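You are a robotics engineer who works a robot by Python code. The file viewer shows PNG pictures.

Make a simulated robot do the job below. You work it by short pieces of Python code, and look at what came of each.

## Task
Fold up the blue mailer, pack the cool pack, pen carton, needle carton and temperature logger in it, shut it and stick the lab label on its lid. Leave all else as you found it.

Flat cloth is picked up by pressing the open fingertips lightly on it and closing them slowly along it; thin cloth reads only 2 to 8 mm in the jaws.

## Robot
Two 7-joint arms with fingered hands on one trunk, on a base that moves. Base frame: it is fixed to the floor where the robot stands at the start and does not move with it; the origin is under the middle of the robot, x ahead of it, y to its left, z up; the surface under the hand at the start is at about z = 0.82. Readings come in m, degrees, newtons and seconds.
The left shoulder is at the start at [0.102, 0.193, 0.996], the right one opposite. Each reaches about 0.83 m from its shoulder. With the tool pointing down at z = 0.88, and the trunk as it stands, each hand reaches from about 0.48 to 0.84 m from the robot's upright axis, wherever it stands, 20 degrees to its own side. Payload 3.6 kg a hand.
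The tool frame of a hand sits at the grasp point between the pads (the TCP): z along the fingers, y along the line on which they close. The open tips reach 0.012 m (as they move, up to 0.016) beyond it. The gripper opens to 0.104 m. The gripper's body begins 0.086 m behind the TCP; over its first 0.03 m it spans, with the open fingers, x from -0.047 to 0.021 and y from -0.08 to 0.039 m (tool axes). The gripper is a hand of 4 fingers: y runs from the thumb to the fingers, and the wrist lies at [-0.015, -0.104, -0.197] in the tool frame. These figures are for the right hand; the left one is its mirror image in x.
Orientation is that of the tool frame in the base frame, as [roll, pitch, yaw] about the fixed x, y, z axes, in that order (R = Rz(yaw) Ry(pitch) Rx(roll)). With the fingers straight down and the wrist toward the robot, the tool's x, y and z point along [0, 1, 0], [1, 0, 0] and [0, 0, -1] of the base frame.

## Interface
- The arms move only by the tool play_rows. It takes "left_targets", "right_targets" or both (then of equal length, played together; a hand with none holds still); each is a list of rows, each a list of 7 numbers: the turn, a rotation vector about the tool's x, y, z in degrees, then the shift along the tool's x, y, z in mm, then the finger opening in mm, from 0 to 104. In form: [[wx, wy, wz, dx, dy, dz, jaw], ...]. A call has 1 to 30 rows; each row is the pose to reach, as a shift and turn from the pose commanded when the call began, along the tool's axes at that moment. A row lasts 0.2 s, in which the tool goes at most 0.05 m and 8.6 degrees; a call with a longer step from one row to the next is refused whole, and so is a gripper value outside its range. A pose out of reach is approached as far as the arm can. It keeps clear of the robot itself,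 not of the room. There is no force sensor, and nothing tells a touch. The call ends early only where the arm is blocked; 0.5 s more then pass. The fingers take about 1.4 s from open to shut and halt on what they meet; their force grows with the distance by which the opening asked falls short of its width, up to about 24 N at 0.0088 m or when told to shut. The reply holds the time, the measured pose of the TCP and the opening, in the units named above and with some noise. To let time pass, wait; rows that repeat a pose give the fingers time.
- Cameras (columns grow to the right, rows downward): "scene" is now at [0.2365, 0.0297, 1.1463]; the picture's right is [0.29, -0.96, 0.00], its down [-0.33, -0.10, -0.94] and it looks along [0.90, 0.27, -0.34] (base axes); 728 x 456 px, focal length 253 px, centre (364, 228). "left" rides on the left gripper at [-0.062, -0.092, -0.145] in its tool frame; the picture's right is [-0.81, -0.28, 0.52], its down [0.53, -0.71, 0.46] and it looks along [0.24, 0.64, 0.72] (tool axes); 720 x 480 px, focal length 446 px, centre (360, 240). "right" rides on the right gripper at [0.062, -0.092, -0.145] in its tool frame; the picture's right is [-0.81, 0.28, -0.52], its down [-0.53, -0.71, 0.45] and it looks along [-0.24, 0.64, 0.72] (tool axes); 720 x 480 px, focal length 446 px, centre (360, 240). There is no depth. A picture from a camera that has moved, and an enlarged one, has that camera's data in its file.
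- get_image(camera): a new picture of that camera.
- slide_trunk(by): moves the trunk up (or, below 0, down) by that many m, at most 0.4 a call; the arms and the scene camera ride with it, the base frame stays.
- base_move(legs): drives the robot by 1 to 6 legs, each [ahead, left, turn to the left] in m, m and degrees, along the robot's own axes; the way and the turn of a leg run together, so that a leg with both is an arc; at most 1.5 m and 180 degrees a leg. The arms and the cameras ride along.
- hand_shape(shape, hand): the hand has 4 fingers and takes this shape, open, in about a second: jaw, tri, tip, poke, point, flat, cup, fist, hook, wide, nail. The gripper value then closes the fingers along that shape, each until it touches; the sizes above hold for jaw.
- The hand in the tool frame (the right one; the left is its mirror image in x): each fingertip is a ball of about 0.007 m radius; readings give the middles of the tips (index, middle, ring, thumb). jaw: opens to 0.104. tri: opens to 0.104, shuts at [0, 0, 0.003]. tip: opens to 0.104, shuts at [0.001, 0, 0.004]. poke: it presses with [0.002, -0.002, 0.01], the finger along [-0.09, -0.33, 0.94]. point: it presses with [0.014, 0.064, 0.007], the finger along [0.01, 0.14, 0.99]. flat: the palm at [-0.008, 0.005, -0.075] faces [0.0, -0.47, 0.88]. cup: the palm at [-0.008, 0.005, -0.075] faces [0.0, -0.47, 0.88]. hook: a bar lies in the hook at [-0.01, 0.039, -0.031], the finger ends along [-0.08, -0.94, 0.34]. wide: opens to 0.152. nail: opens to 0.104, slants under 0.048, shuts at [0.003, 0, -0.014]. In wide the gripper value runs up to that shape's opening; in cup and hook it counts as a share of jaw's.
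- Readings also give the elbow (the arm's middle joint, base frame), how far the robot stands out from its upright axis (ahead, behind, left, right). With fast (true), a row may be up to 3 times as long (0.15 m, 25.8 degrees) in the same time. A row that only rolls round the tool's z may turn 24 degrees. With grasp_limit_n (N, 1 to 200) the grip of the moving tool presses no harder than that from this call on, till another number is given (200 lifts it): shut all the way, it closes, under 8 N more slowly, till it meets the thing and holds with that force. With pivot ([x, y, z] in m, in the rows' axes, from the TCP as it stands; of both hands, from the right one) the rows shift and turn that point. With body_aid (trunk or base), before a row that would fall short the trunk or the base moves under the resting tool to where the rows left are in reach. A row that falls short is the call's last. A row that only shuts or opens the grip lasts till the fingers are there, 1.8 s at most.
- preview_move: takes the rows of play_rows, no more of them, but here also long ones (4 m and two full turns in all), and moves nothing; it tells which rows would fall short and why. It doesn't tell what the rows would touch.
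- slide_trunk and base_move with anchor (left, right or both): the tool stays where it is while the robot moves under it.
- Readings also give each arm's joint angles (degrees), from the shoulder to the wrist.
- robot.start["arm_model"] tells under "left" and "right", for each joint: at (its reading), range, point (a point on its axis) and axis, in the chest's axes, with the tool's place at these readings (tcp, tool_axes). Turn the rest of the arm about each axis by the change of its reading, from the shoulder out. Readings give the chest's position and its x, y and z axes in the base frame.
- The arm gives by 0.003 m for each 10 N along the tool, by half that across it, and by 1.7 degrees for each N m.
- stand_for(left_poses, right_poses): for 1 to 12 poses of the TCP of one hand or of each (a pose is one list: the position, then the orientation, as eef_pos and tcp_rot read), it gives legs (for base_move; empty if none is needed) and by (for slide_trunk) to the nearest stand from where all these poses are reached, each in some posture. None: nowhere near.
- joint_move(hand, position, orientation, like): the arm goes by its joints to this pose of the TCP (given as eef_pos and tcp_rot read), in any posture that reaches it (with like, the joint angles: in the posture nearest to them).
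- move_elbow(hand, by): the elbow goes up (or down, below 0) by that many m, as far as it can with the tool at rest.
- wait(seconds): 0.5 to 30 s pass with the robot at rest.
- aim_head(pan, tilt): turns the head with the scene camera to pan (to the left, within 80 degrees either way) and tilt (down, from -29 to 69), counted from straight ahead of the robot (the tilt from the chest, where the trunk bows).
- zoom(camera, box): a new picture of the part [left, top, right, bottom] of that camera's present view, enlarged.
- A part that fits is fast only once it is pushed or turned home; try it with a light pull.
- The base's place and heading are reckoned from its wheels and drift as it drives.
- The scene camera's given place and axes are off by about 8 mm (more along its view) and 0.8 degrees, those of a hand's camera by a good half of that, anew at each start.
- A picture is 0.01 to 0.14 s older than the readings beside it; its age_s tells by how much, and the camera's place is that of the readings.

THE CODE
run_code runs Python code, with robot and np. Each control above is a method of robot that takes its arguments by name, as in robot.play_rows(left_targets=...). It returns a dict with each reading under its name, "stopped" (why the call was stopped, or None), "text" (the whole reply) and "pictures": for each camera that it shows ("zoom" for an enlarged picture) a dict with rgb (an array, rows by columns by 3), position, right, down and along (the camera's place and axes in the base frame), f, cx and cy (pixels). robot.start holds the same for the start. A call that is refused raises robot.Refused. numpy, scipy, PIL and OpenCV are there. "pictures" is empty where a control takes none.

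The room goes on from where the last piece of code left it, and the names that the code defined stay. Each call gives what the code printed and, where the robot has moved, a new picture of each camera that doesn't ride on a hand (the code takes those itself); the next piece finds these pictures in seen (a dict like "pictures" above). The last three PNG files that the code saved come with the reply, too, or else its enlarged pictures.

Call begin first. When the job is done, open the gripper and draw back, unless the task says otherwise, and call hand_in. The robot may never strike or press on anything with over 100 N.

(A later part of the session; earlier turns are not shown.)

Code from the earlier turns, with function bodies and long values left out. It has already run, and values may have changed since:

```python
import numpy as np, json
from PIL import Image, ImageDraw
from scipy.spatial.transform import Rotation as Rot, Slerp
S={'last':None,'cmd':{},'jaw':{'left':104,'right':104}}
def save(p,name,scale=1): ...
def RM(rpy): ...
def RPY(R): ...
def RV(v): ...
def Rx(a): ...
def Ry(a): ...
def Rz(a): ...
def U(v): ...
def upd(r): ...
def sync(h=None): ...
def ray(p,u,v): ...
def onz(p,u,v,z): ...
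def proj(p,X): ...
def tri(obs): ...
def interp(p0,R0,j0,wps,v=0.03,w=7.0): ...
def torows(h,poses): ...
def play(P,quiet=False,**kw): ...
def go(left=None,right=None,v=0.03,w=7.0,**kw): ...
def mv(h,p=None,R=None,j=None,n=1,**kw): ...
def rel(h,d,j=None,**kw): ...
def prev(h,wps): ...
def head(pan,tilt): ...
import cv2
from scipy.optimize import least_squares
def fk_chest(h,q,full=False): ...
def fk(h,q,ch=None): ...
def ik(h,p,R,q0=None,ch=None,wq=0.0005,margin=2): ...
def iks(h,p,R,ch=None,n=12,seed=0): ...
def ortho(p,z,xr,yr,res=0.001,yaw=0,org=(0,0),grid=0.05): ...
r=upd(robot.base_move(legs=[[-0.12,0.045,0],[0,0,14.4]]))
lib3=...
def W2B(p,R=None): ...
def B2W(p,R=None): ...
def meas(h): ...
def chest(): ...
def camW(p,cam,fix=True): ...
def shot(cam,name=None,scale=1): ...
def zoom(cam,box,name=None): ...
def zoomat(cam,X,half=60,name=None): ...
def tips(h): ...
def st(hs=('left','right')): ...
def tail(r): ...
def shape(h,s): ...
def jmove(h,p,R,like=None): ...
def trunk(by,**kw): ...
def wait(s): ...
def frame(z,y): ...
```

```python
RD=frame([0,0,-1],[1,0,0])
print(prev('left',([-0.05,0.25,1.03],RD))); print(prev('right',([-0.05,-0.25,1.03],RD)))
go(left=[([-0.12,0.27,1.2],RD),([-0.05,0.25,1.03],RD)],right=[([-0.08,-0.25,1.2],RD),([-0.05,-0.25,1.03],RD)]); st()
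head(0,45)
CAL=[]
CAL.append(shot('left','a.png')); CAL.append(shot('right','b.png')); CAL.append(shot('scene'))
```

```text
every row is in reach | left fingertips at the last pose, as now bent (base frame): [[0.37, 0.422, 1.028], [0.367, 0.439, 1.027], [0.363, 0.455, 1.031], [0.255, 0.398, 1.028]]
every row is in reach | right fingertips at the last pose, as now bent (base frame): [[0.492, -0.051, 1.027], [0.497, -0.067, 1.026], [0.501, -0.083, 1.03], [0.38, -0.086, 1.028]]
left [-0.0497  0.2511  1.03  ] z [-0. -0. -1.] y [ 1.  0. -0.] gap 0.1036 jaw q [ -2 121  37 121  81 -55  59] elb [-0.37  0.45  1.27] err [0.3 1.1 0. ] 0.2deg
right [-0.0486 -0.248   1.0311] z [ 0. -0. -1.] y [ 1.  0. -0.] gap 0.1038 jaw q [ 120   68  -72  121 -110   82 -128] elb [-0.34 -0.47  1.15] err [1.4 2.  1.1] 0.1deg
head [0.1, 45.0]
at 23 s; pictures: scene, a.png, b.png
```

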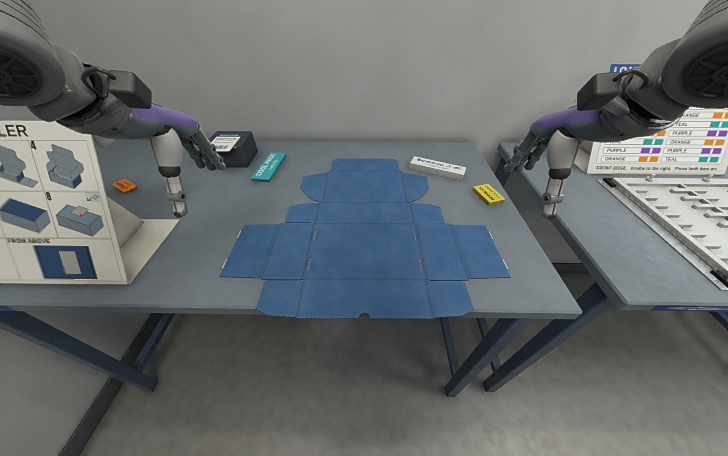

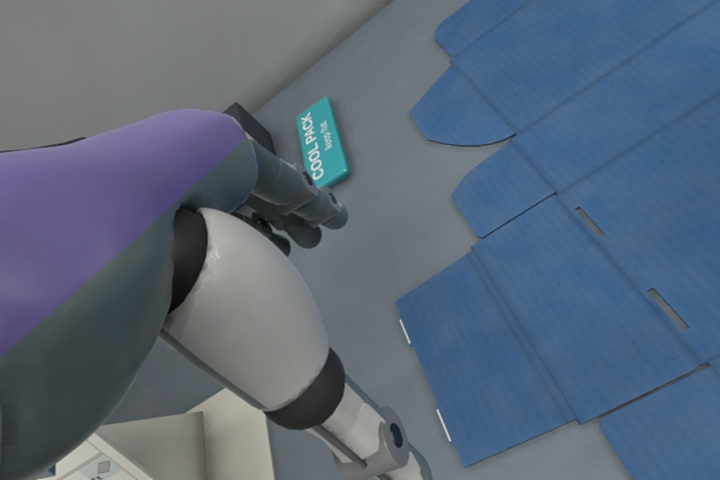

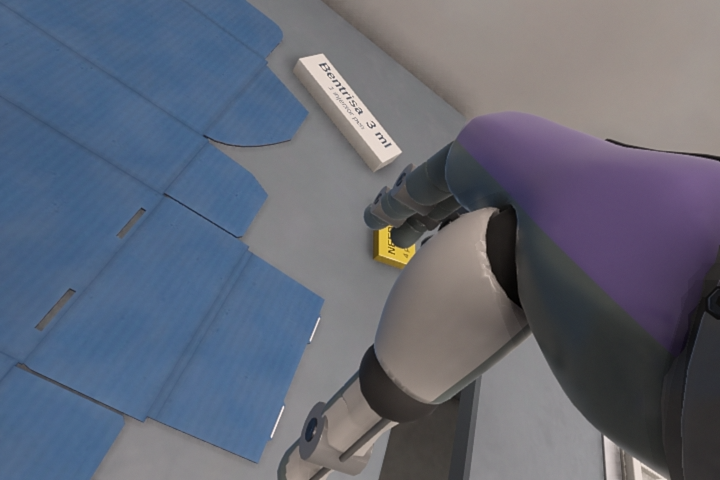

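```python
MIR=np.diag([1,-1.,1])
def mir(p,R):
    return MIR@np.asarray(p,float), MIR@R@np.diag([-1.,1,1])
poses=[([-0.02,-0.17,0.97],RD),([0.06,-0.17,1.02],Rz(30)@RD),([0.1,-0.14,0.98],Rz(60)@Ry(-10)@RD),([-0.08,-0.2,0.95],Ry(-25)@RD),([-0.08,-0.12,1.0],Rz(-15)@Ry(-10)@RD)]
ims=[]
for p,R in poses:
    pl,Rl=mir(p,R)
    ok=go(left=[(pl,Rl)],right=[(p,R)]); wait(0.5)
    a=shot('left'); b=shot('right'); CAL+= [a,b]; ims.append(np.hstack([a['rgb'],b['rgb']]))
    if not ok: break
st()
go(left=[([-0.05,0.27,1.05],RD)],right=[([-0.05,-0.27,1.05],RD)])
for pt in [(0,60),(25,45),(-25,45),(0,30),(0,45)]:
    head(*pt); CAL.append(shot('scene'))
Image.fromarray(np.vstack(ims)).resize((720,1200)).save('a.png')
```

```text
> right hand out of reach, approached as far as the arm can: row 1 (row 1: joint 7 at its end (1 is at the shoulder); short by 0.004 m and 2.0 degrees)
  > left hand out of reach, approached as far as the arm can: row 9 (row 9: joint 2, 4 at its end (1 is at the shoulder); short by 0.011 m and 3.0 degrees)
  > left hand out of reach, approached as far as the arm can: row 2 (row 2: joint 2 at its end (1 is at the shoulder); short by 0.022 m and 5.0 degrees) | right hand out of reach, approached as far as the arm can: row 2 (row 2: the arm would meet the other arm; short by 0.01 m and 2.0 degrees) | stopped in row 3 (left hand): the arm was blocked; the commanded pose is now the measured one
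STOPPED stopped in row 3 (left hand): the arm was blocked; the commanded pose is now the measured one left hand out of reach, approached as far as the arm can: row 2 (row 2: joint 2 at its end (1 is at the shoulder); short by 0.022 m and 5.0 degrees) | right hand out of reach, approached as far as the arm can: row 2 (row 2: the arm would meet the other arm; short by 0.01 m and 2.0 degrees) | stopped in row 3 (left hand): the arm was blocked; the commanded pose is now the measured one
left [-0.1039  0.1309  1.0189] z [ 0.22  0.08 -0.97] y [0.92 0.32 0.23] gap 0.1037 jaw q [ -37  137   79  140   58 -102  113] elb [-0.25  0.38  1.23] err [-1.3  0.1  4.4] 1.5deg
right [-0.1149 -0.1164  1.0211] z [ 0.22 -0.1  -0.97] y [ 0.9  -0.38  0.24] gap 0.1039 jaw q [ 149   36 -106  140 -116  103  -56] elb [-0.24 -0.35  1.26] err [-2.7 -2.2  1. ] 1.3deg
head [0.1, 60.0] 
head [25.0, 45.1] 
head [-25.1, 45.1] 
head [-0.1, 30.1] 
head [-0.1, 45.1]
at 40 s; pictures: scene, a.png
```

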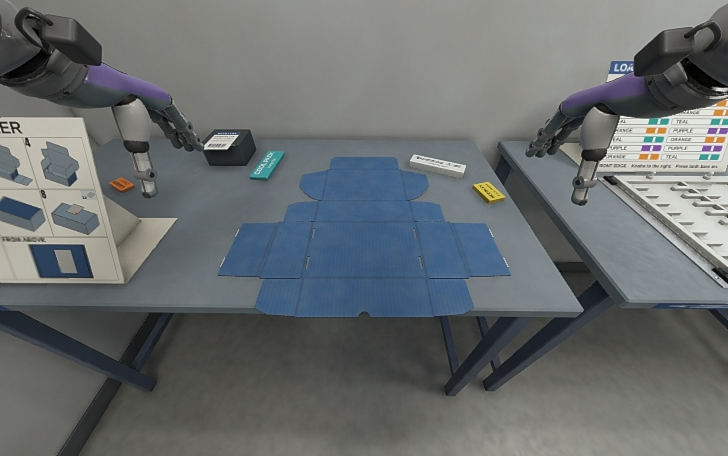

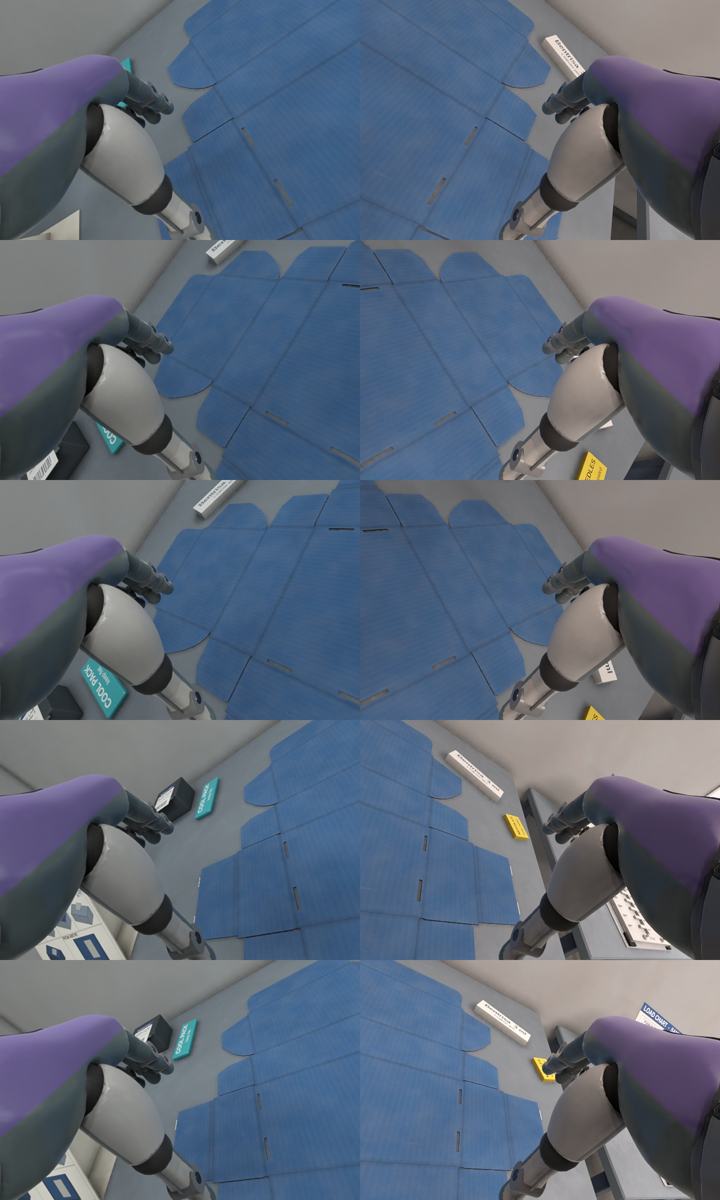

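```python
lib4=r'''
def play(P,quiet=False,**kw):
    n=max(len(x) for x in P.values())
    for h in P: P[h]=P[h]+[P[h][-1]]*(n-len(P[h]))
    for i in range(0,n,30):
        args={h+'_targets':torows(h,P[h][i:i+30]) for h in P}
        r=upd(robot.play_rows(**args,**kw))
        for h in P:
            p,R,j=P[h][i:i+30][-1]; S['cmd'][h]=(p,R); S['jaw'][h]=j
        t=tail(r)
        if t and not quiet: print('  >',t)
        if r['stopped'] or 'out of reach' in t or 'short by' in t:
            print('STOPPED',r['stopped'])
            for h in P: sync(h)
            return False
    return True
'''
open('lib4.py','w').write(lib4); exec(lib4); st(); sync()
def bmask(p):
    a=np.asarray(p['rgb']).astype(np.float32); return (a[...,2]-a[...,0])/(a[...,2]+a[...,0]+1)
def patch(p,c,half=0.02,res=0.0005,img=None):
    n=int(half/res); g=(np.arange(-n,n+1))*res
    X,Y=np.meshgrid(c[0]-g,c[1]-g,indexing='ij'); W=np.stack([X,Y,np.full_like(X,c[2])],-1)
    uv=proj(p,W).astype(np.float32); H,Wd=p['rgb'].shape[:2]
    if uv.min()<1 or uv[...,0].max()>Wd-1 or uv[...,1].max()>H-1: return None
    return cv2.remap(np.asarray(p['rgb']).astype(np.uint8) if img is None else img,uv[...,0]-0.5,uv[...,1]-0.5,cv2.INTER_CUBIC)
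o=[np.asarray(ortho(CAL[i],0.823,(-0.2,0.44),(-0.36,0.36),res=0.0014)) for i in (0,1,2,5,6,13)]
Image.fromarray(np.vstack([np.hstack(o[:3]),np.hstack(o[3:])])).save('a.png')
```

```text
left [-0.0506  0.2693  1.06  ] z [ 0.01  0.03 -1.  ] y [ 1.   -0.    0.01] gap 0.1037 jaw q [-30 110  80 118  78 -77  50] elb [-0.36  0.47  1.2 ] err [-0.6 -0.7 10. ] 1.7deg
right [-0.0523 -0.2725  1.0519] z [ 0.01 -0.01 -1.  ] y [1.   0.01 0.01] gap 0.1039 jaw q [ 152   71 -103  119 -102   74 -131] elb [-0.37 -0.48  1.19] err [-2.3 -2.5  1.9] 1.0deg
at 40 s; pictures: a.png
```

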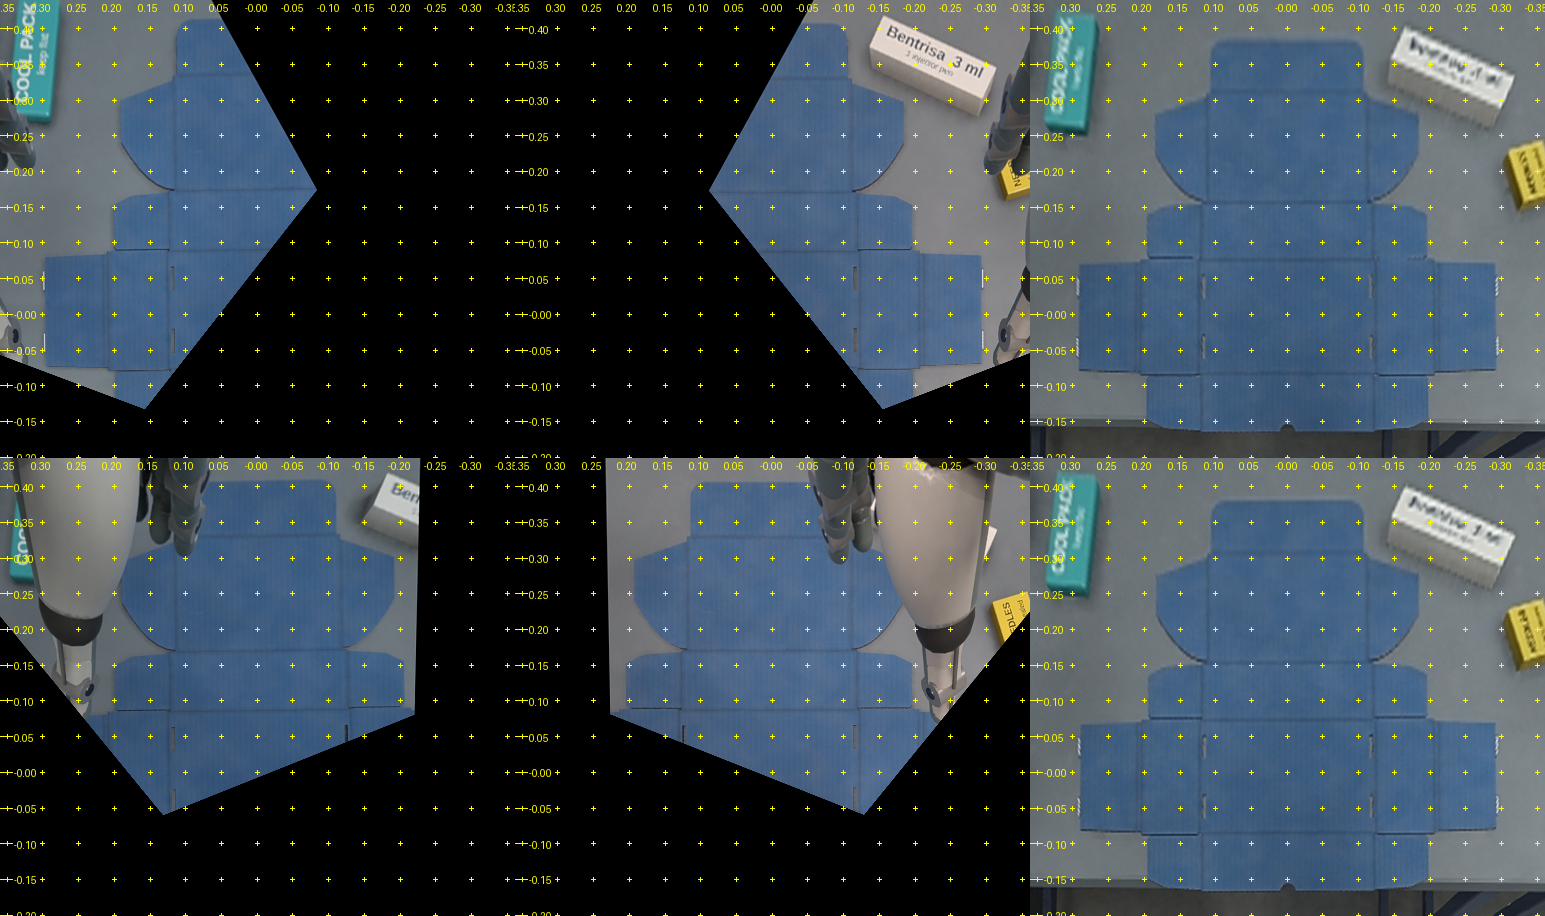

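```python
F0={}
for s,n in ((1,'L'),(-1,'R')):
    for k,(x,y) in {'slotB':(0.039,0.117),'slotF':(-0.046,0.117),'sideB':(0.072,0.29),'sideF':(-0.078,0.29),'earB':(0.075,0.197),'earF':(-0.083,0.197),'notch':(0.155,0.125),'dust':(0.28,0.183),'lidc':(0.31,0.112),'tuck':(0.378,0.10),'earBc':(0.147,0.19),'fwc':(-0.152,0.19)}.items():
        F0[k+n]=np.array([x,s*y-0.001,0.823])
def feat_img(p):
    m=bmask(p); m=cv2.GaussianBlur(m,(0,0),0.8); return np.clip((m-0.12)/0.15,0,1).astype(np.float32)
ref=CAL[13]; refm=feat_img(ref)
def match(X,off):
    obs=[]
    for i,p in enumerate(CAL):
        m=feat_img(p)
        for k,c in F0.items():
            t=patch(ref,c,0.022,0.0005,refm)
            cc=X[k] if off else c
            if off:
                t=patch(ref,onz(ref,*proj(ref0,F00[k]),cc[2]),0.022,0.0005,refm)
            hs=0.022+(0.006 if off else 0.028)
            s=patch(p,cc,hs,0.0005,m)
            if t is None or s is None: continue
            res=cv2.matchTemplate(s,t,cv2.TM_CCOEFF_NORMED); _,mx,_,loc=cv2.minMaxLoc(res)
            if mx<(0.6 if 'slot' in k else 0.9): continue
            n=(res.shape[0]-1)/2
            w=cc+np.array([-(loc[1]-n)*0.0005,-(loc[0]-n)*0.0005,0])
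            obs.append((i,k,proj(p,w),mx))
    return obs
cams=['scene','left','right']; keys=list(F0)
def applyfix(p,c):
    pos,M=p['raw']; q=dict(p); q['position']=pos+M@c[:3]; q['right'],q['down'],q['along']=(M@Rot.from_rotvec(c[3:6]).as_matrix()).T; return q
def BA(obs,X0):
    def f(x):
        fx={c:x[6*i:6*i+6] for i,c in enumerate(cams)}; Xs={k:x[18+3*i:21+3*i] for i,k in enumerate(keys)}
        Q=[applyfix(p,fx[p['cam']]) for p in CAL]
        e=[(proj(Q[i],Xs[k])-uv)*(1.5 if Q[i]['cam']=='scene' else 1) for i,k,uv,mx in obs]
        pr=[np.r_[fx[c][:3]/s1,fx[c][3:]/np.radians(s2)] for c,s1,s2 in zip(cams,(0.007,0.004,0.004),(0.6,0.35,0.35))]
        pp=[(Xs[k]-X0[k])/0.05 for k in keys]
        return np.concatenate(e+pr+pp)
    x0=np.concatenate([np.zeros(18)]+[X0[k] for k in keys])
    s=least_squares(f,x0,loss='soft_l1',x_scale=0.01)
    e=s.fun[:2*len(obs)].reshape(-1,2)
    return {c:s.x[6*i:6*i+6] for i,c in enumerate(cams)},{k:s.x[18+3*i:21+3*i] for i,k in enumerate(keys)},e
ref0=dict(ref); F00=dict(F0)
obs=match(F0,False); print(len(obs))
fx,X,e=BA(obs,F0); print(np.median(np.abs(e)),np.sort(np.linalg.norm(e,axis=1))[-10:])
for it in range(2):
    CAL=[applyfix(p,fx[p['cam']]) for p in CAL]; ref=CAL[13]
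    obs=match(X,True); fx,X,e=BA(obs,X); print(len(obs),np.median(np.abs(e)),np.sort(np.linalg.norm(e,axis=1))[-10:])
for c in cams: print(c,fx[c][:3]*1000,np.degrees(fx[c][3:]))
for k in keys: print(k,X[k],sum(o[1]==k for o in obs))
```

```text
233
0.21345706891548843 [ 3.2438  4.0463 18.6991 19.3291 21.8204 25.9435 26.2016 26.2988 34.0541 34.556 ]
250 0.1619471711093894 [1.4762 1.5634 1.5951 1.6133 1.7999 1.8482 2.0371 2.4668 2.6373 4.787 ]
249 0.18329766715980966 [1.5923 1.7083 1.7268 1.7835 1.8759 1.9353 2.4252 2.541  2.5506 4.5914]
scene [ 1.3856 -0.2601 -4.4779] [ 0.5635 -0.2349 -0.2493]
left [2.7369 1.5796 1.5826] [-0.0304 -0.0019  0.4315]
right [ 1.45    2.6848 -2.4924] [ 0.0865 -0.0419 -0.117 ]
slotBL [0.0491 0.1198 0.8235] 12
slotFL [-0.0375  0.1201  0.8213] 9
sideBL [0.082  0.2966 0.8239] 9
sideFL [-0.0729  0.294   0.8252] 6
earBL [0.0859 0.2023 0.8233] 10
earFL [-0.0766  0.2002  0.8233] 8
notchL [0.1709 0.1296 0.8209] 14
dustL [0.2981 0.1897 0.8238] 13
lidcL [0.3325 0.1175 0.8219] 12
tuckL [0.402  0.1058 0.8228] 12
earBcL [0.1608 0.1963 0.8232] 14
fwcL [-0.1463  0.1934  0.8213] 6
slotBR [ 0.0517 -0.1188  0.8229] 12
slotFR [-0.0374 -0.1193  0.8228] 9
sideBR [ 0.0822 -0.2933  0.8252] 9
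sideFR [-0.0731 -0.2915  0.828 ] 6
earBR [ 0.0867 -0.1995  0.8238] 11
earFR [-0.0761 -0.1997  0.8247] 8
notchR [ 0.1662 -0.1244  0.8267] 14
dustR [ 0.2963 -0.1847  0.8256] 12
lidcR [ 0.3277 -0.1122  0.8254] 12
tuckR [ 0.3978 -0.1     0.8258] 12
earBcR [ 0.1608 -0.1929  0.8241] 13
fwcR [-0.145  -0.1938  0.8231] 6
at 40 s; pictures: none, as the robot has not moved
```

```python
S['camfix']=fx
CAL=[applyfix(p,fx[p['cam']]) for p in CAL]
import pickle; pickle.dump(fx,open('camfix.pkl','wb'))
p=shot('scene')
z=zoom('scene',[205,140,525,340])
ortho(z,0.8235,(-0.18,0.44),(-0.32,0.32),res=0.0006,grid=0.02).save('a.png')
zoomat('right',[-0.07,-0.25,0.823],60,'b.png')
zoomat('left',[-0.07,0.25,0.823],60,'c.png')
```

```text
at 40 s; pictures: a.png, b.png, c.png
```

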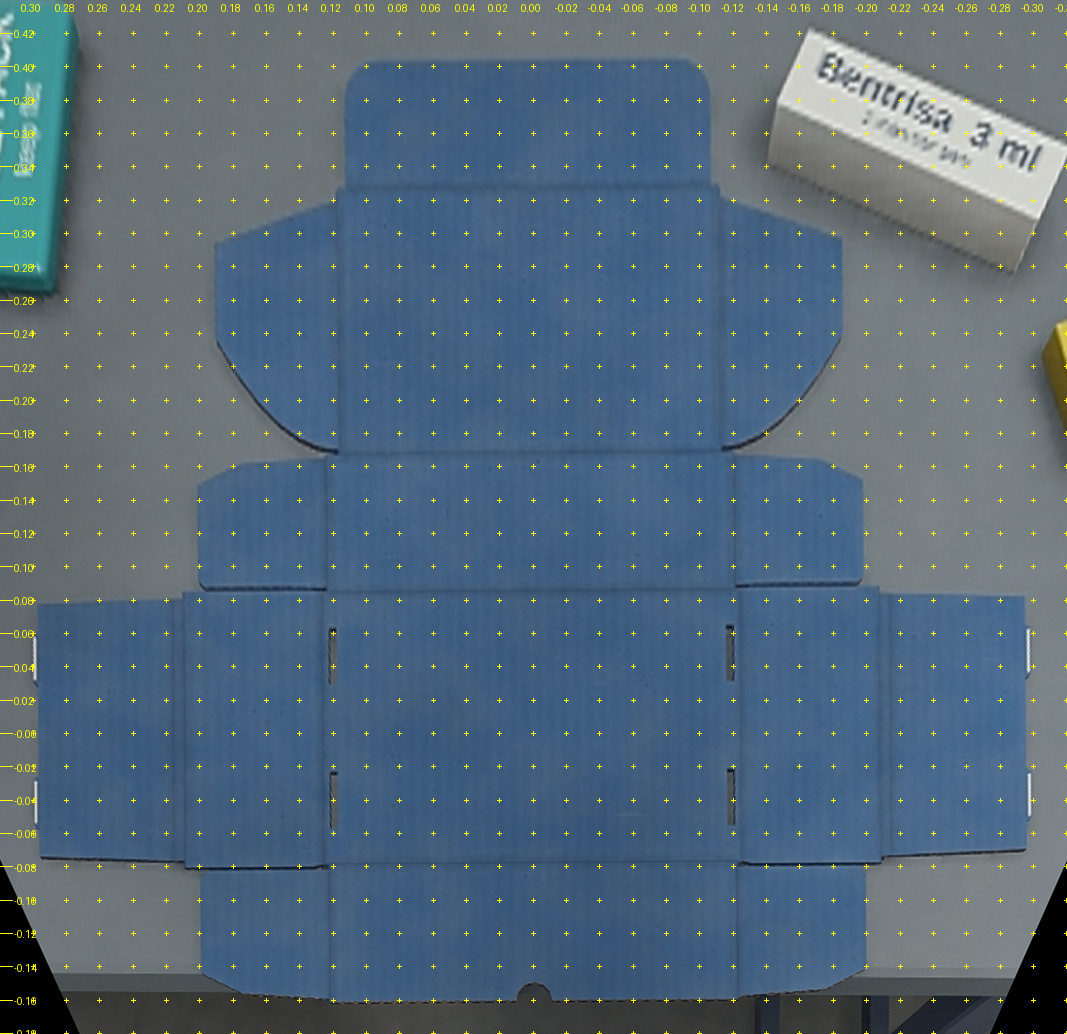

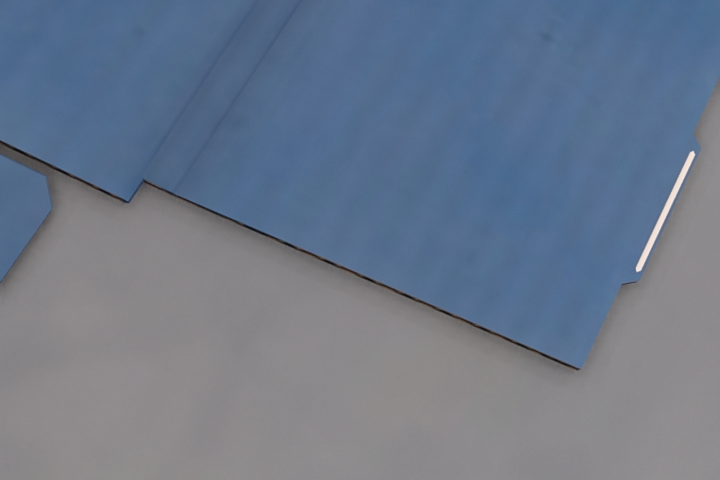

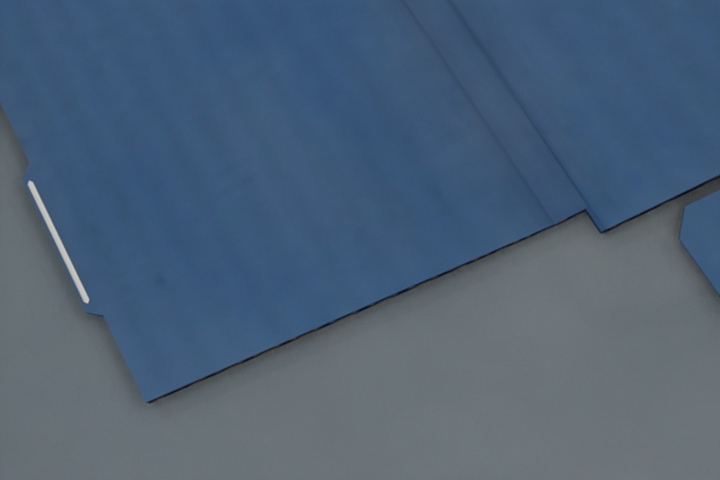

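```python
def planeview(p,org,ex,ey,xr,yr,res=0.0005,grid=0.02):
    """image: columns along ex, rows along ey"""
    a=np.arange(xr[0],xr[1],res); b=np.arange(yr[0],yr[1],res); A,B=np.meshgrid(a,b)
    W=np.asarray(org)+A[...,None]*np.asarray(ex)+B[...,None]*np.asarray(ey)
    uv=proj(p,W).astype(np.float32)
    im=Image.fromarray(cv2.remap(np.asarray(p['rgb']).astype(np.uint8),uv[...,0]-0.5,uv[...,1]-0.5,cv2.INTER_CUBIC)); d=ImageDraw.Draw(im)
    for x in np.arange(np.ceil(xr[0]/grid)*grid,xr[1],grid):
        c=(x-xr[0])/res; d.text((c-8,0),'%d'%round(x*1000),fill=(255,255,0))
        for y in np.arange(np.ceil(yr[0]/grid)*grid,yr[1],grid):
            r_=(y-yr[0])/res; d.line([(c-2,r_),(c+2,r_)],fill=(255,255,0)); d.line([(c,r_-2),(c,r_+2)],fill=(255,255,0))
    for y in np.arange(np.ceil(yr[0]/grid)*grid,yr[1],grid): d.text((0,(y-yr[0])/res-5),'%d'%round(y*1000),fill=(255,255,0))
    return im
Rs=Ry(20)@Rz(90)@RD
print(Rs)
for tgt in ([0.05,-0.05,1.0],):
    print(prev('right',[([0.0,-0.2,1.05],Rz(45)@RD),(tgt,Rs)]))
    for q in iks('right',np.array(tgt),Rs): print(q.round(),fk('right',q)[2][3])
```

```text
[[-0.9397  0.     -0.342 ]
 [ 0.      1.      0.    ]
 [ 0.342  -0.     -0.9397]]
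right hand would fall short: row 1, 2 (row 1: joint 7 at its end (1 is at the shoulder); short by 0.02 m and 9.0 degrees; no clear posture reaches the last pose from here; it does with the base 0.1 m ahead and 0.0 to the left; it does with the tool turned by [25.0, -16.0, -7.0] degrees about the base axes; with body_aid the robot looks for a place from which the rows are in reach) | right fingertips at the last pose, as now bent (base frame): [[0.463, 0.203, 0.998], [0.478, 0.208, 0.992], [0.494, 0.212, 0.99], [0.498, 0.091, 0.998]]
at 40 s; pictures: scene
```

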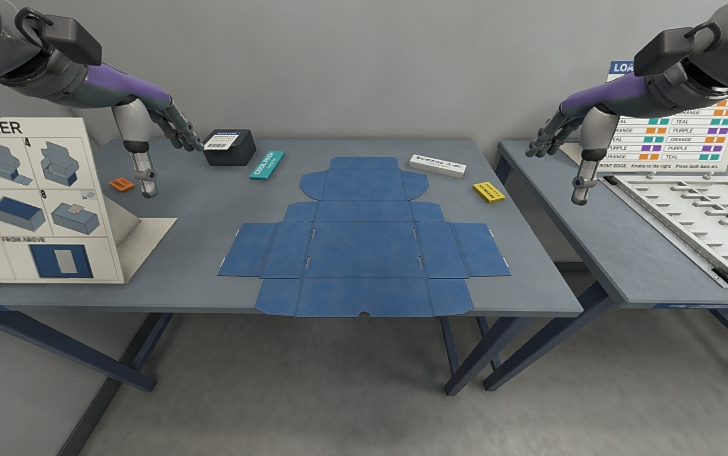

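```python
print(chest())
for h,s in (('right',-1),('left',1)):
  for tgt,R in (([-0.05,s*0.27,1.05],RD),([0.0,s*0.1,0.84],RD),([0.0,s*0.1,0.84],Rz(-s*90)@RD)):
    print(h,tgt)
    Q=iks(h,np.array(tgt),R,n=14); Q.sort(key=lambda q:fk(h,q)[2][3][2])
    for q in Q: print('  ',q.round(),fk(h,q)[2][3].round(2))
```

```text
(array([-0.499, -0.   ,  1.143]), array([[ 0.8602, -0.0031,  0.5099],
       [ 0.0027,  1.    ,  0.0015],
       [-0.5099,  0.    ,  0.8602]]))
right [-0.05, -0.27, 1.05]
   [  84.   47.  -15.  118.   54. -113.   33.] [-0.29 -0.41  1.03]
   [  86.   50.  -19.  118. -123.  110. -144.] [-0.3  -0.43  1.04]
   [  90.   56.  -26.  118.   62. -104.   39.] [-0.31 -0.44  1.06]
   [ 108.   67.  -52.  118. -110.   91. -135.] [-0.34 -0.47  1.12]
   [  5. 120.  34. 118.  87. -56.  52.] [-0.39 -0.46  1.27]
   [  9. 123.  28. 118.  89. -52.  52.] [-0.39 -0.45  1.29]
   [  16.  133.   16.  118.  -84.   41. -128.] [-0.4  -0.42  1.34]
right [0.0, -0.1, 0.84]
   [ 54.  -7.  -9. 109.  -9. -97.   6.] [-0.33 -0.15  0.86]
   [ 57.   5. -18. 109.   1. -97.  19.] [-0.32 -0.21  0.87]
   [ 53. -21.   2. 109. -20. -93.  -9.] [-0.34 -0.08  0.88]
   [ 53. -21.   2. 109. -20. -93.  -9.] [-0.34 -0.08  0.88]
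   [ 53. -21.   2. 109. -20. -93.  -9.] [-0.34 -0.08  0.88]
   [ 54. -21.   3. 109. 161.  93. 170.] [-0.34 -0.08  0.88]
   [ 60.  13. -26. 109.   8. -97.  29.] [-0.31 -0.25  0.88]
   [ 63.  17. -30. 109.  12. -96.  34.] [-0.3  -0.27  0.89]
   [ 67.  23. -37. 109.  17. -94.  41.] [-0.29 -0.3   0.91]
   [  71.   28.  -44.  109. -158.   92. -133.] [-0.28 -0.32  0.93]
   [  84.   36.  -61.  109. -149.   85. -120.] [-0.26 -0.35  0.98]
   [  95.   39.  -76.  109. -144.   79. -111.] [-0.24 -0.37  1.03]
right [0.0, -0.1, 0.84]
   [  73.    2.   -0.   77.   43. -113.  -71.] [-0.25 -0.2   0.92]
   [  73.    2.   -0.   77.   43. -113.  -71.] [-0.25 -0.2   0.92]
   [  73.    9.   -9.   77.   53. -108.  -66.] [-0.25 -0.23  0.93]
   [  74.   13.  -15.   77.   59. -104.  -64.] [-0.25 -0.25  0.93]
   [ 76.  19. -24.  77.  68. -98. -61.] [-0.25 -0.28  0.94]
   [ 80.  24. -34.  77.  76. -91. -58.] [-0.25 -0.31  0.96]
   [ 80.  25. -35.  77.  77. -91. -58.] [-0.24 -0.31  0.96]
   [  81.   25.  -36.   77. -102.   90.  122.] [-0.24 -0.31  0.96]
   [ 89.  33. -54.  77. -89.  79. 123.] [-0.24 -0.34  1.  ]
   [ 99.  37. -72.  77. -77.  69. 122.] [-0.23 -0.36  1.04]
   [111.  38. -91.  77. -63.  60. 118.] [-0.22 -0.36  1.09]
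left [-0.05, 0.27, 1.05]
   [  85.   46.  -16.  118.   54. -113.   33.] [-0.29  0.41  1.03]
   [  86.   49.  -18.  118. -124.  111. -145.] [-0.29  0.42  1.03]
   [  91.   57.  -28.  118.   62. -103.   40.] [-0.31  0.45  1.06]
   [  91.   57.  -29.  118.   63. -103.   40.] [-0.31  0.45  1.07]
   [ 109.   66.  -53.  118. -110.   90. -135.] [-0.34  0.47  1.12]
   [  8. 122.  30. 118.  89. -53.  52.] [-0.39  0.45  1.29]
   [  13.  130.   20.  118.  -86.   44. -128.] [-0.4   0.43  1.32]
left [0.0, 0.1, 0.84]
   [ 54.  -7.  -9. 109.  -9. -96.   6.] [-0.33  0.15  0.86]
   [ 57.   5. -19. 109.   2. -97.  20.] [-0.32  0.21  0.87]
   [ 53. -21.   2. 109. -20. -93.  -8.] [-0.34  0.08  0.88]
   [ 53. -21.   2. 109. -20. -93.  -8.] [-0.34  0.08  0.88]
   [ 53. -21.   2. 109. -20. -93.  -8.] [-0.34  0.08  0.88]
   [ 61.  14. -27. 109.  10. -96.  30.] [-0.3   0.26  0.88]
   [ 63.  17. -30. 109.  12. -96.  33.] [-0.3   0.27  0.89]
   [ 67.  22. -37. 109.  17. -94.  40.] [-0.29  0.3   0.91]
   [  72.   27.  -44.  109. -158.   91. -133.] [-0.28  0.32  0.93]
   [  84.   36.  -61.  109. -149.   85. -120.] [-0.26  0.35  0.98]
   [  95.   39.  -76.  109. -143.   79. -111.] [-0.24  0.37  1.03]
left [0.0, 0.1, 0.84]
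   [  73.    2.   -0.   77.   43. -113.  -71.] [-0.25  0.2   0.92]
   [  73.    2.   -0.   77.   43. -113.  -71.] [-0.25  0.2   0.92]
   [  73.    6.   -7.   77.   50. -109.  -68.] [-0.25  0.23  0.92]
   [  76.   17.  -21.   77.   65. -100.  -62.] [-0.25  0.27  0.94]
   [ 77.  18. -24.  77.  67. -98. -61.] [-0.25  0.28  0.94]
   [ 80.  23. -33.  77.  75. -92. -59.] [-0.25  0.3   0.96]
   [ 80.  24. -35.  77.  76. -91. -58.] [-0.25  0.31  0.96]
   [  81.   25.  -37.   77. -102.   90.  122.] [-0.24  0.31  0.97]
   [ 89.  32. -54.  77. -89.  79. 123.] [-0.24  0.34  1.  ]
   [ 97.  36. -69.  77. -79.  71. 122.] [-0.23  0.35  1.04]
   [110.  38. -90.  77. -65.  61. 118.] [-0.22  0.36  1.08]
at 40 s; pictures: none, as the robot has not moved
```

```python
like=[90,45,-45,110,45,-80,45]
Rt=Ry(-25)@RD
for h,s in (('right',-1),('left',1)):
    tgt=np.array([0.03,s*0.22,1.06])
    q,ep,er=ik(h,tgt,Rt,like); print(h,q.round(),ep,er)
    q0=np.array(S['last'][h+'_joint angles'])
    for t in np.linspace(0,1,7):
        p_,R_,pts=fk(h,q0+(q-q0)*t); print('   ',p_.round(2),pts[3].round(2),pts[5].round(2))
```

```text
right [ 90.  55. -40. 122.  37. -81.  49.] 0.00011837338202330734 4.696284791156587e-05
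    [-0.05 -0.27  1.05] [-0.37 -0.48  1.19] [-0.16 -0.29  1.25]
    [-0.07 -0.11  1.11] [-0.35 -0.47  1.18] [-0.15 -0.27  1.24]
    [-0.07 -0.04  1.24] [-0.33 -0.47  1.16] [-0.15 -0.25  1.24]
    [-0.02 -0.08  1.33] [-0.31 -0.46  1.14] [-0.15 -0.24  1.23]
    [ 0.05 -0.16  1.31] [-0.3  -0.45  1.12] [-0.15 -0.23  1.22]
    [ 0.08 -0.21  1.19] [-0.3  -0.44  1.09] [-0.15 -0.23  1.21]
    [ 0.03 -0.22  1.06] [-0.3  -0.44  1.05] [-0.15 -0.24  1.19]
left [ 90.  54. -40. 122.  37. -81.  49.] 0.00011354522113701836 4.587747824704055e-05
    [-0.05  0.27  1.06] [-0.36  0.48  1.2 ] [-0.16  0.28  1.26]
    [-0.06  0.36  1.07] [-0.42  0.49  1.19] [-0.18  0.34  1.26]
    [-0.08  0.42  1.06] [-0.45  0.5   1.15] [-0.2   0.38  1.24]
    [-0.07  0.43  1.03] [-0.46  0.5   1.1 ] [-0.21  0.4   1.2 ]
    [-0.04  0.4   1.01] [-0.43  0.49  1.06] [-0.19  0.37  1.18]
    [-0.    0.32  1.02] [-0.37  0.47  1.04] [-0.16  0.32  1.18]
    [0.03 0.22 1.06] [-0.3   0.44  1.05] [-0.15  0.24  1.19]
at 40 s; pictures: none, as the robot has not moved
```

```python
trunk(0.14); st()
for h,s in (('right',-1),('left',1)):
    try: jmove(h,[0.0,s*0.22,1.2],Rt,like)
    except robot.Refused as e: print(e)
st()
```

```text
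trunk [-0.509, 0.027] [-0.5518  0.0001  1.2941] 
left [-0.0514  0.2707  1.1985] z [ 0.01  0.03 -1.  ] y [ 1.   -0.    0.01] gap 0.1037 jaw q [-21 127  37 108  88 -51  50] elb [-0.4   0.43  1.44] err [0. 0. 0.] 0.0deg
right [-0.0519 -0.2706  1.1886] z [ 0.01 -0.01 -1.  ] y [1.   0.01 0.01] gap 0.1039 jaw q [  98   63  -66  108 -112   82 -138] elb [-0.37 -0.46  1.29] err [0. 0. 0.] 0.0deg
jmove  None
jmove  None
left [0.0004 0.2204 1.2   ] z [ 0.42  0.   -0.91] y [ 0.91 -0.    0.42] gap 0.1037 jaw q [ 80  56 -52 118  37 -74  53] elb [-0.35  0.44  1.23] err [0. 0. 0.] 0.0deg
right [-0.0005 -0.2203  1.1992] z [ 0.42 -0.   -0.91] y [ 0.91 -0.    0.42] gap 0.1039 jaw q [ 80  57 -52 118  37 -74  54] elb [-0.35 -0.44  1.23] err [0.4 1.2 0. ] 0.2deg
at 50 s; pictures: scene
```

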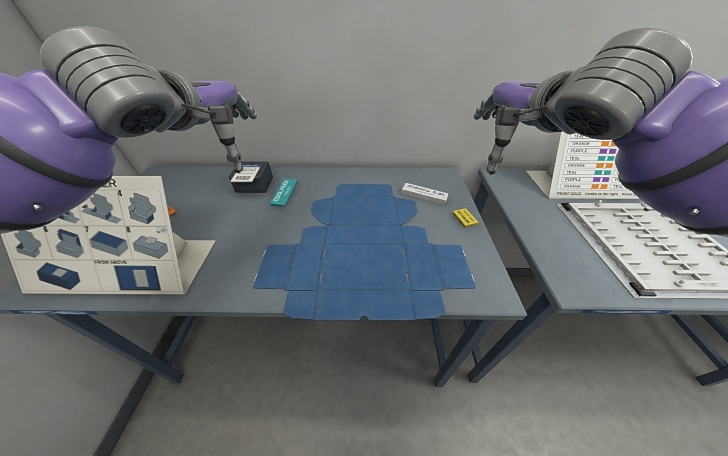

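```python
trunk(-0.14); st()
Rs=Rz(80)@Rx(0)@RD
Rs=Rz(85)@Ry(-20)@RD
print(prev('right',[([-0.06,-0.02,0.99],Rs)]))
ok=mv('right',[-0.06,-0.02,0.99],Rs); st('right')
head(-10,25)
ims=[]
for sh,j in (('jaw',104),('jaw',0),('nail',30),('poke',None),('point',None),('flat',None)):
    if S['last']['right_shape']!=sh: shape('right',sh)
    if j is not None: mv('right',j=j); print(sh,j,S['last']['right_fingertips'])
    p_,R_=meas('right'); z=zoomat('scene',p_+R_@[0,-0.02,-0.06],95)
    ims.append(np.asarray(planeview(z,p_,-R_[:,1],R_[:,2],(-0.13,0.13),(-0.19,0.03),0.0005)))
Image.fromarray(np.vstack([np.hstack(ims[:3]),np.hstack(ims[3:])])).save('a.png')
```

```text
trunk [-0.369, 0.167] [-0.4993 -0.0004  1.1454] 
left [0.0001 0.2192 1.0616] z [ 0.42  0.   -0.91] y [0.91 0.   0.42] gap 0.1037 jaw q [ 78  48 -24 129  34 -90  43] elb [-0.3   0.42  1.01] err [0. 0. 0.] 0.0deg
right [-0.0006 -0.2205  1.0617] z [ 0.42  0.   -0.91] y [ 0.91 -0.    0.42] gap 0.1039 jaw q [ 78  48 -23 129  34 -90  42] elb [-0.3  -0.41  1.01] err [0. 0. 0.] 0.0deg
every row is in reach | right fingertips at the last pose, as now bent (base frame): [[0.355, 0.203, 1.005], [0.372, 0.207, 1.004], [0.388, 0.209, 1.008], [0.379, 0.095, 0.966]]
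right [-0.0611 -0.021   0.9878] z [ 0.03  0.34 -0.94] y [0.08 0.94 0.34] gap 0.1039 jaw q [ 82  32 -34 102  93 -78 -33] elb [-0.25 -0.34  0.98] err [-1.1 -1.  -2.2] 0.2deg
head [-9.9, 25.1] 
jaw 104 [[0.0058, 0.0584, 0.0035], [-0.0113, 0.0588, 0.005], [-0.0273, 0.06, -0.0012], [-0.0002, -0.0594, 0.0022]]
jaw 0 [[0.0057, 0.004, 0.0042], [-0.0113, 0.0026, 0.0033], [-0.0267, 0.0042, 0.0003], [-0.0003, -0.0059, 0.0023]]
right nail [[0.0014, 0.0551, 0.0033], [-0.0087, -0.0066, -0.0444], [-0.0254, -0.0083, -0.0539], [-0.0003, -0.0548, 0.0032]] 0.0966 
nail 30 [[0.0018, 0.0198, -0.0142], [-0.009, -0.0045, -0.0481], [-0.0249, -0.0073, -0.0543], [0.002, -0.0218, -0.0162]]
right poke [[0.0008, 0.0109, 0.0069], [-0.009, -0.0036, -0.0452], [-0.0244, -0.0064, -0.0492], [0.0372, 0.0397, -0.0311]] 0.0 
right point [[0.0143, 0.0641, -0.0013], [-0.0103, -0.0081, -0.0546], [-0.0246, -0.01, -0.0598], [0.0195, 0.0337, -0.0281]] 0.0 
right flat [[0.012, 0.0931, -0.0212], [-0.0112, 0.0974, -0.0117], [-0.0321, 0.0879, -0.0151], [0.0413, 0.0559, -0.0483]] 0.0963
at 68 s; pictures: scene, a.png
```

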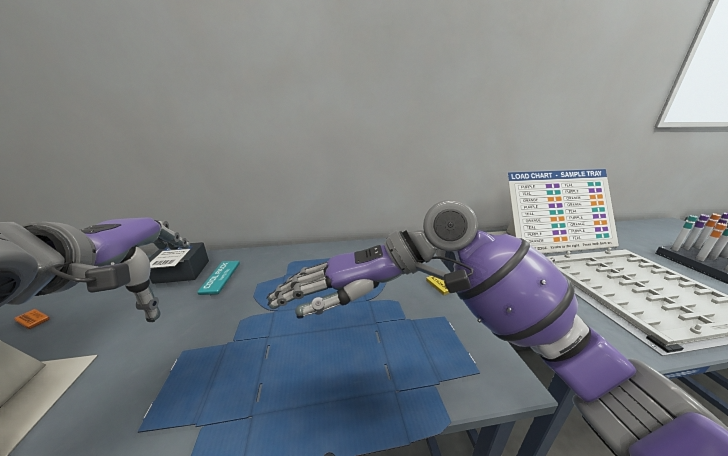

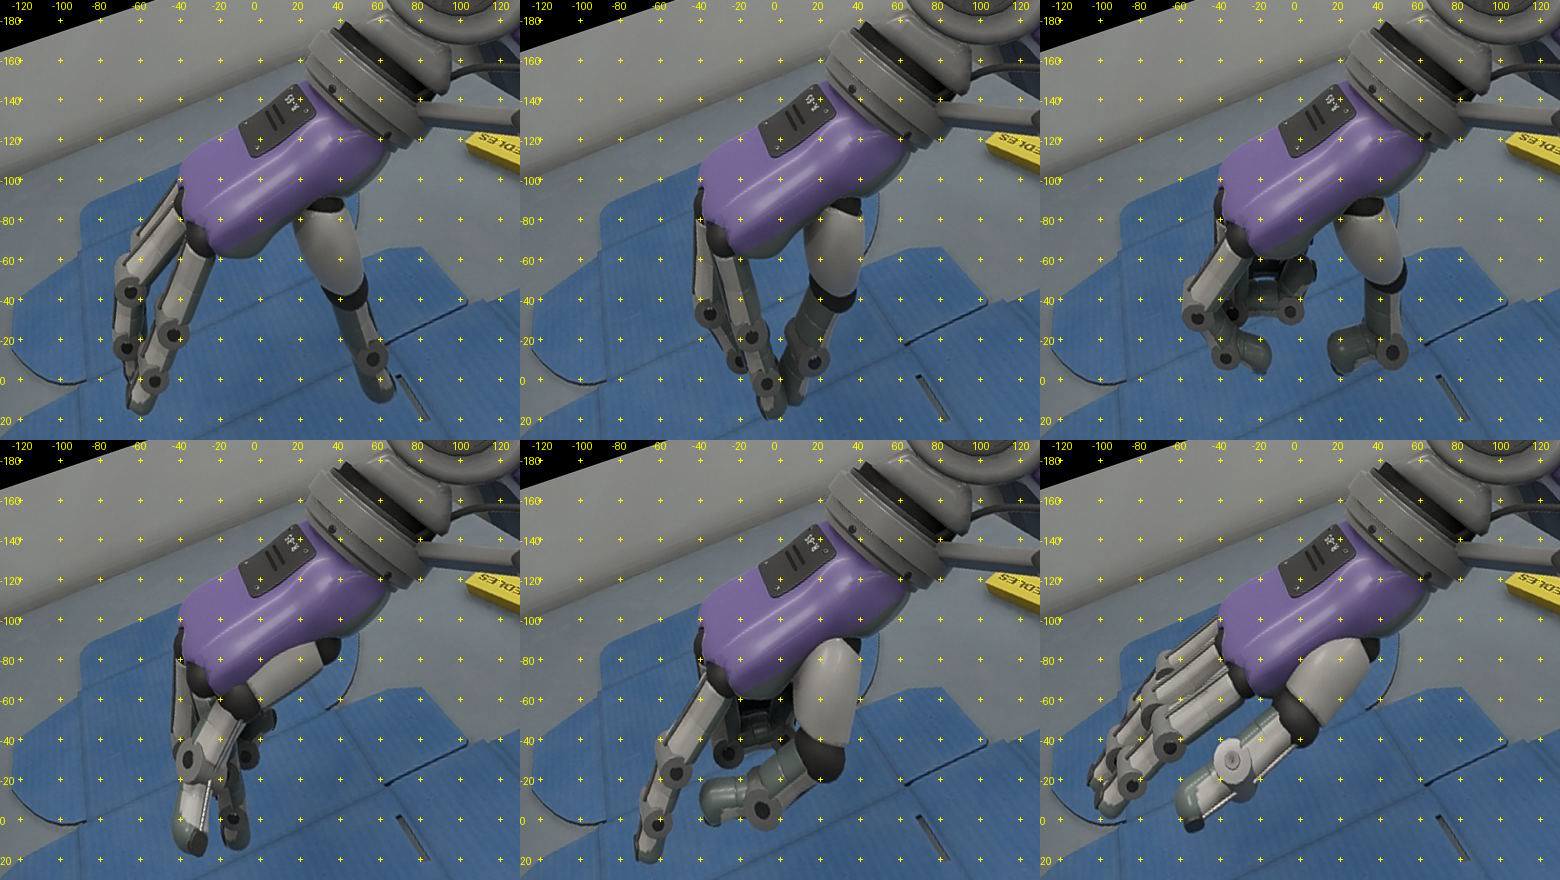

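```python
lib5=r'''
def at(pt,X,R): return np.asarray(X,float)-R@np.asarray(pt,float)
def ftips(h): return np.array(S['last'][h+'_fingertips'])
def touch(h,d,step=0.001,nmax=15,thr=0.0012,verbose=True):
    d=U(d); f0=ftips(h); e0=meas(h)[0]-S['cmd'][h][0]
    for i in range(nmax):
        if not rel(h,d*step): return False
        df=np.linalg.norm(ftips(h)-f0,axis=1); e=-(meas(h)[0]-S['cmd'][h][0]-e0)@d
        if verbose: print('  ',i,'tips z',tips(h)[:,2].round(4),'df',(df*1000).round(1),'e %.1f'%(e*1000))
        if df.max()+max(e,0)>thr: return True
    return False
'''
open('lib5.py','w').write(lib5); exec(lib5)
mv('right',[-0.2,-0.2,1.02],Rz(20)@RD)
RL=Rz(-75)@RD
print(prev('left',[([0.035,0.07,0.95],RL),([0.035,0.07,0.84],RL)]))
go(left=[([0.035,0.07,0.95],RL,60),([0.035,0.07,0.848],RL,60)]); st(); print(tips('left'))
head(0,50)
touch('left',[0,0,-1],nmax=20,thr=0.0015)
```

```text
> right hand out of reach, approached as far as the arm can: row 8 (row 8: joint 4 at its end (1 is at the shoulder); short by 0.005 m and 1.0 degrees)
STOPPED None
every row is in reach | left fingertips at the last pose, as now bent (base frame): [[0.462, 0.207, 0.835], [0.477, 0.214, 0.834], [0.492, 0.221, 0.838], [0.41, 0.312, 0.836]]
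left [0.0343 0.0717 0.8446] z [-0.  0. -1.] y [ 0.26 -0.97 -0.  ] gap 0.06 jaw q [ 85  24 -44  74  75 -78 -43] elb [-0.23  0.3   0.98] err [-0.7  1.7 -3.4] 0.2deg
right [-0.1676 -0.1602  1.0121] z [ 0.04  0.07 -1.  ] y [0.83 0.56 0.07] gap 0.0963 flat q [ 75  64 -20 144  79 -85  33] elb [-0.36 -0.47  1.05] err [-0.3 -0.3  0.3] 0.1deg
[[0.0379 0.0345 0.8405]
 [0.0535 0.0393 0.8404]
 [0.0705 0.0412 0.8444]
 [0.0244 0.1083 0.8416]]
head [0.0, 50.0] 
   0 tips z [0.8403 0.8402 0.8442 0.8414] df [0. 0. 0. 0.] e 0.5
   1 tips z [0.8402 0.8401 0.8441 0.8413] df [0. 0. 0. 0.] e 1.4
   2 tips z [0.8387 0.8386 0.8426 0.8398] df [0. 0. 0. 0.] e 0.9
   3 tips z [0.8382 0.8381 0.8421 0.8393] df [0. 0. 0. 0.] e 1.4
   4 tips z [0.837  0.8369 0.8408 0.8379] df [0. 0. 0. 0.] e 1.1
   5 tips z [0.8371 0.837  0.841  0.8382] df [0. 0. 0. 0.] e 2.3
at 78 s; pictures: scene
```

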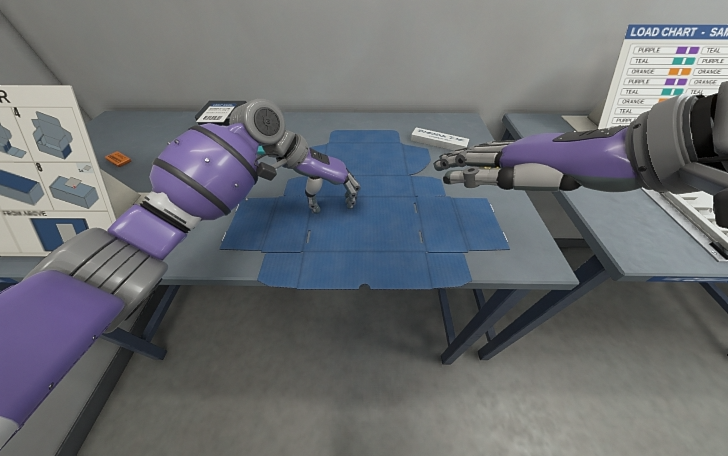

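```python
def touch(h,d,step=0.001,nmax=15,thr=0.0005,verbose=True):
    d=U(d); f0=ftips(h); e0=meas(h)[0]-S['cmd'][h][0]
    for i in range(nmax):
        if not rel(h,d*step): return False
        df=np.linalg.norm(ftips(h)-f0,axis=1); e=-(meas(h)[0]-S['cmd'][h][0])@d
        if verbose: print('  ',i,'tips.d',(tips(h)@d).round(4),'df',(df*1000).round(1),'e %.1f'%(e*1000))
        if df.max()>thr or e>0.004: return True
    return False
touch('left',[0,0,-1],nmax=14,thr=0.001); st('left')
MID_FLAT=np.array([-0.0112,0.0974,-0.0117])
for yaw,pit in ((0,-10),(30,-10),(45,-10),(30,0)):
    R=Rz(yaw)@Ry(pit)@RD
    for X in ([-0.18,-0.04,0.80],[-0.155,-0.04,0.81],[-0.09,-0.04,0.89],[-0.03,-0.04,0.875]):
        q,ep,er=ik('right',at(MID_FLAT,X,R),R,[70,40,-30,130,40,-70,40]); print(yaw,pit,X,q.round(),round(ep,1),round(er,1))
```

```text
0 tips.d [-0.8351 -0.835  -0.839  -0.8362] df [0. 0. 0. 0.] e -1.8
   1 tips.d [-0.8336 -0.8335 -0.8375 -0.8347] df [0. 0. 0. 0.] e -2.3
   2 tips.d [-0.8327 -0.8326 -0.8366 -0.8338] df [0. 0. 0. 0.] e -2.2
   3 tips.d [-0.8327 -0.8326 -0.8366 -0.8338] df [0. 0. 0. 0.] e -1.2
   4 tips.d [-0.8306 -0.8305 -0.8345 -0.8317] df [0. 0. 0. 0.] e -2.3
   5 tips.d [-0.8314 -0.8313 -0.8353 -0.8325] df [0. 0. 0. 0.] e -0.5
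   6 tips.d [-0.8312 -0.8311 -0.8351 -0.8323] df [0. 0. 0. 0.] e 0.3
   7 tips.d [-0.8312 -0.8311 -0.8351 -0.8321] df [0. 0. 0. 0.] e 1.2
   8 tips.d [-0.8302 -0.8298 -0.834  -0.8309] df [0.  1.4 0.  0. ] e 1.1
left [0.0338 0.0702 0.8341] z [-0. -0. -1.] y [ 0.26 -0.97  0.  ] gap 0.0603 jaw q [ 84  24 -44  74  75 -77 -44] elb [-0.23  0.3   0.98] err [-1.2  0.2  1.1] 0.1deg
0 -10 [-0.18, -0.04, 0.8] [  38.   28.  -79.  142.  -35. -104.   68.] 1.0 0.2
0 -10 [-0.155, -0.04, 0.81] [  38.   26.  -72.  142.  -31. -103.   64.] 0.3 0.1
0 -10 [-0.09, -0.04, 0.89] [  45.   11.  -53.  142.  -22. -113.   43.] 7.3 1.6
0 -10 [-0.03, -0.04, 0.875] [  60.   23.  -57.  134.   -4. -106.   59.] 0.0 0.0
30 -10 [-0.18, -0.04, 0.8] [  71.   59. -103.  142.  -19.  -60.   80.] 30.8 3.2
30 -10 [-0.155, -0.04, 0.81] [  80.   59. -105.  142.   -9.  -60.   78.] 26.6 2.7
30 -10 [-0.09, -0.04, 0.89] [102.  58. -95. 142.  29. -60.  66.] 21.5 4.5
30 -10 [-0.03, -0.04, 0.875] [ 56.  45. -44. 136.  28. -72.  35.] 0.0 0.0
45 -10 [-0.18, -0.04, 0.8] [  81.   70. -104.  142.   -4.  -38.   63.] 11.3 2.2
45 -10 [-0.155, -0.04, 0.81] [ 76.  70. -92. 142.   8. -40.  54.] 5.4 1.0
45 -10 [-0.09, -0.04, 0.89] [ 54.  60. -41. 142.  45. -59.  24.] 0.1 0.0
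45 -10 [-0.03, -0.04, 0.875] [ 58.  52. -41. 129.  50. -59.  13.] 0.0 0.0
30 0 [-0.18, -0.04, 0.8] [ 83.  53. -96. 142.  20. -69.  67.] 38.4 6.1
30 0 [-0.155, -0.04, 0.81] [ 85.  54. -93. 142.  24. -70.  65.] 28.3 5.0
30 0 [-0.09, -0.04, 0.89] [ 84.  51. -65. 142.  45. -82.  52.] 10.7 2.8
30 0 [-0.03, -0.04, 0.875] [ 66.  41. -45. 133.  39. -86.  35.] 0.0 0.0
at 82 s; pictures: scene
```

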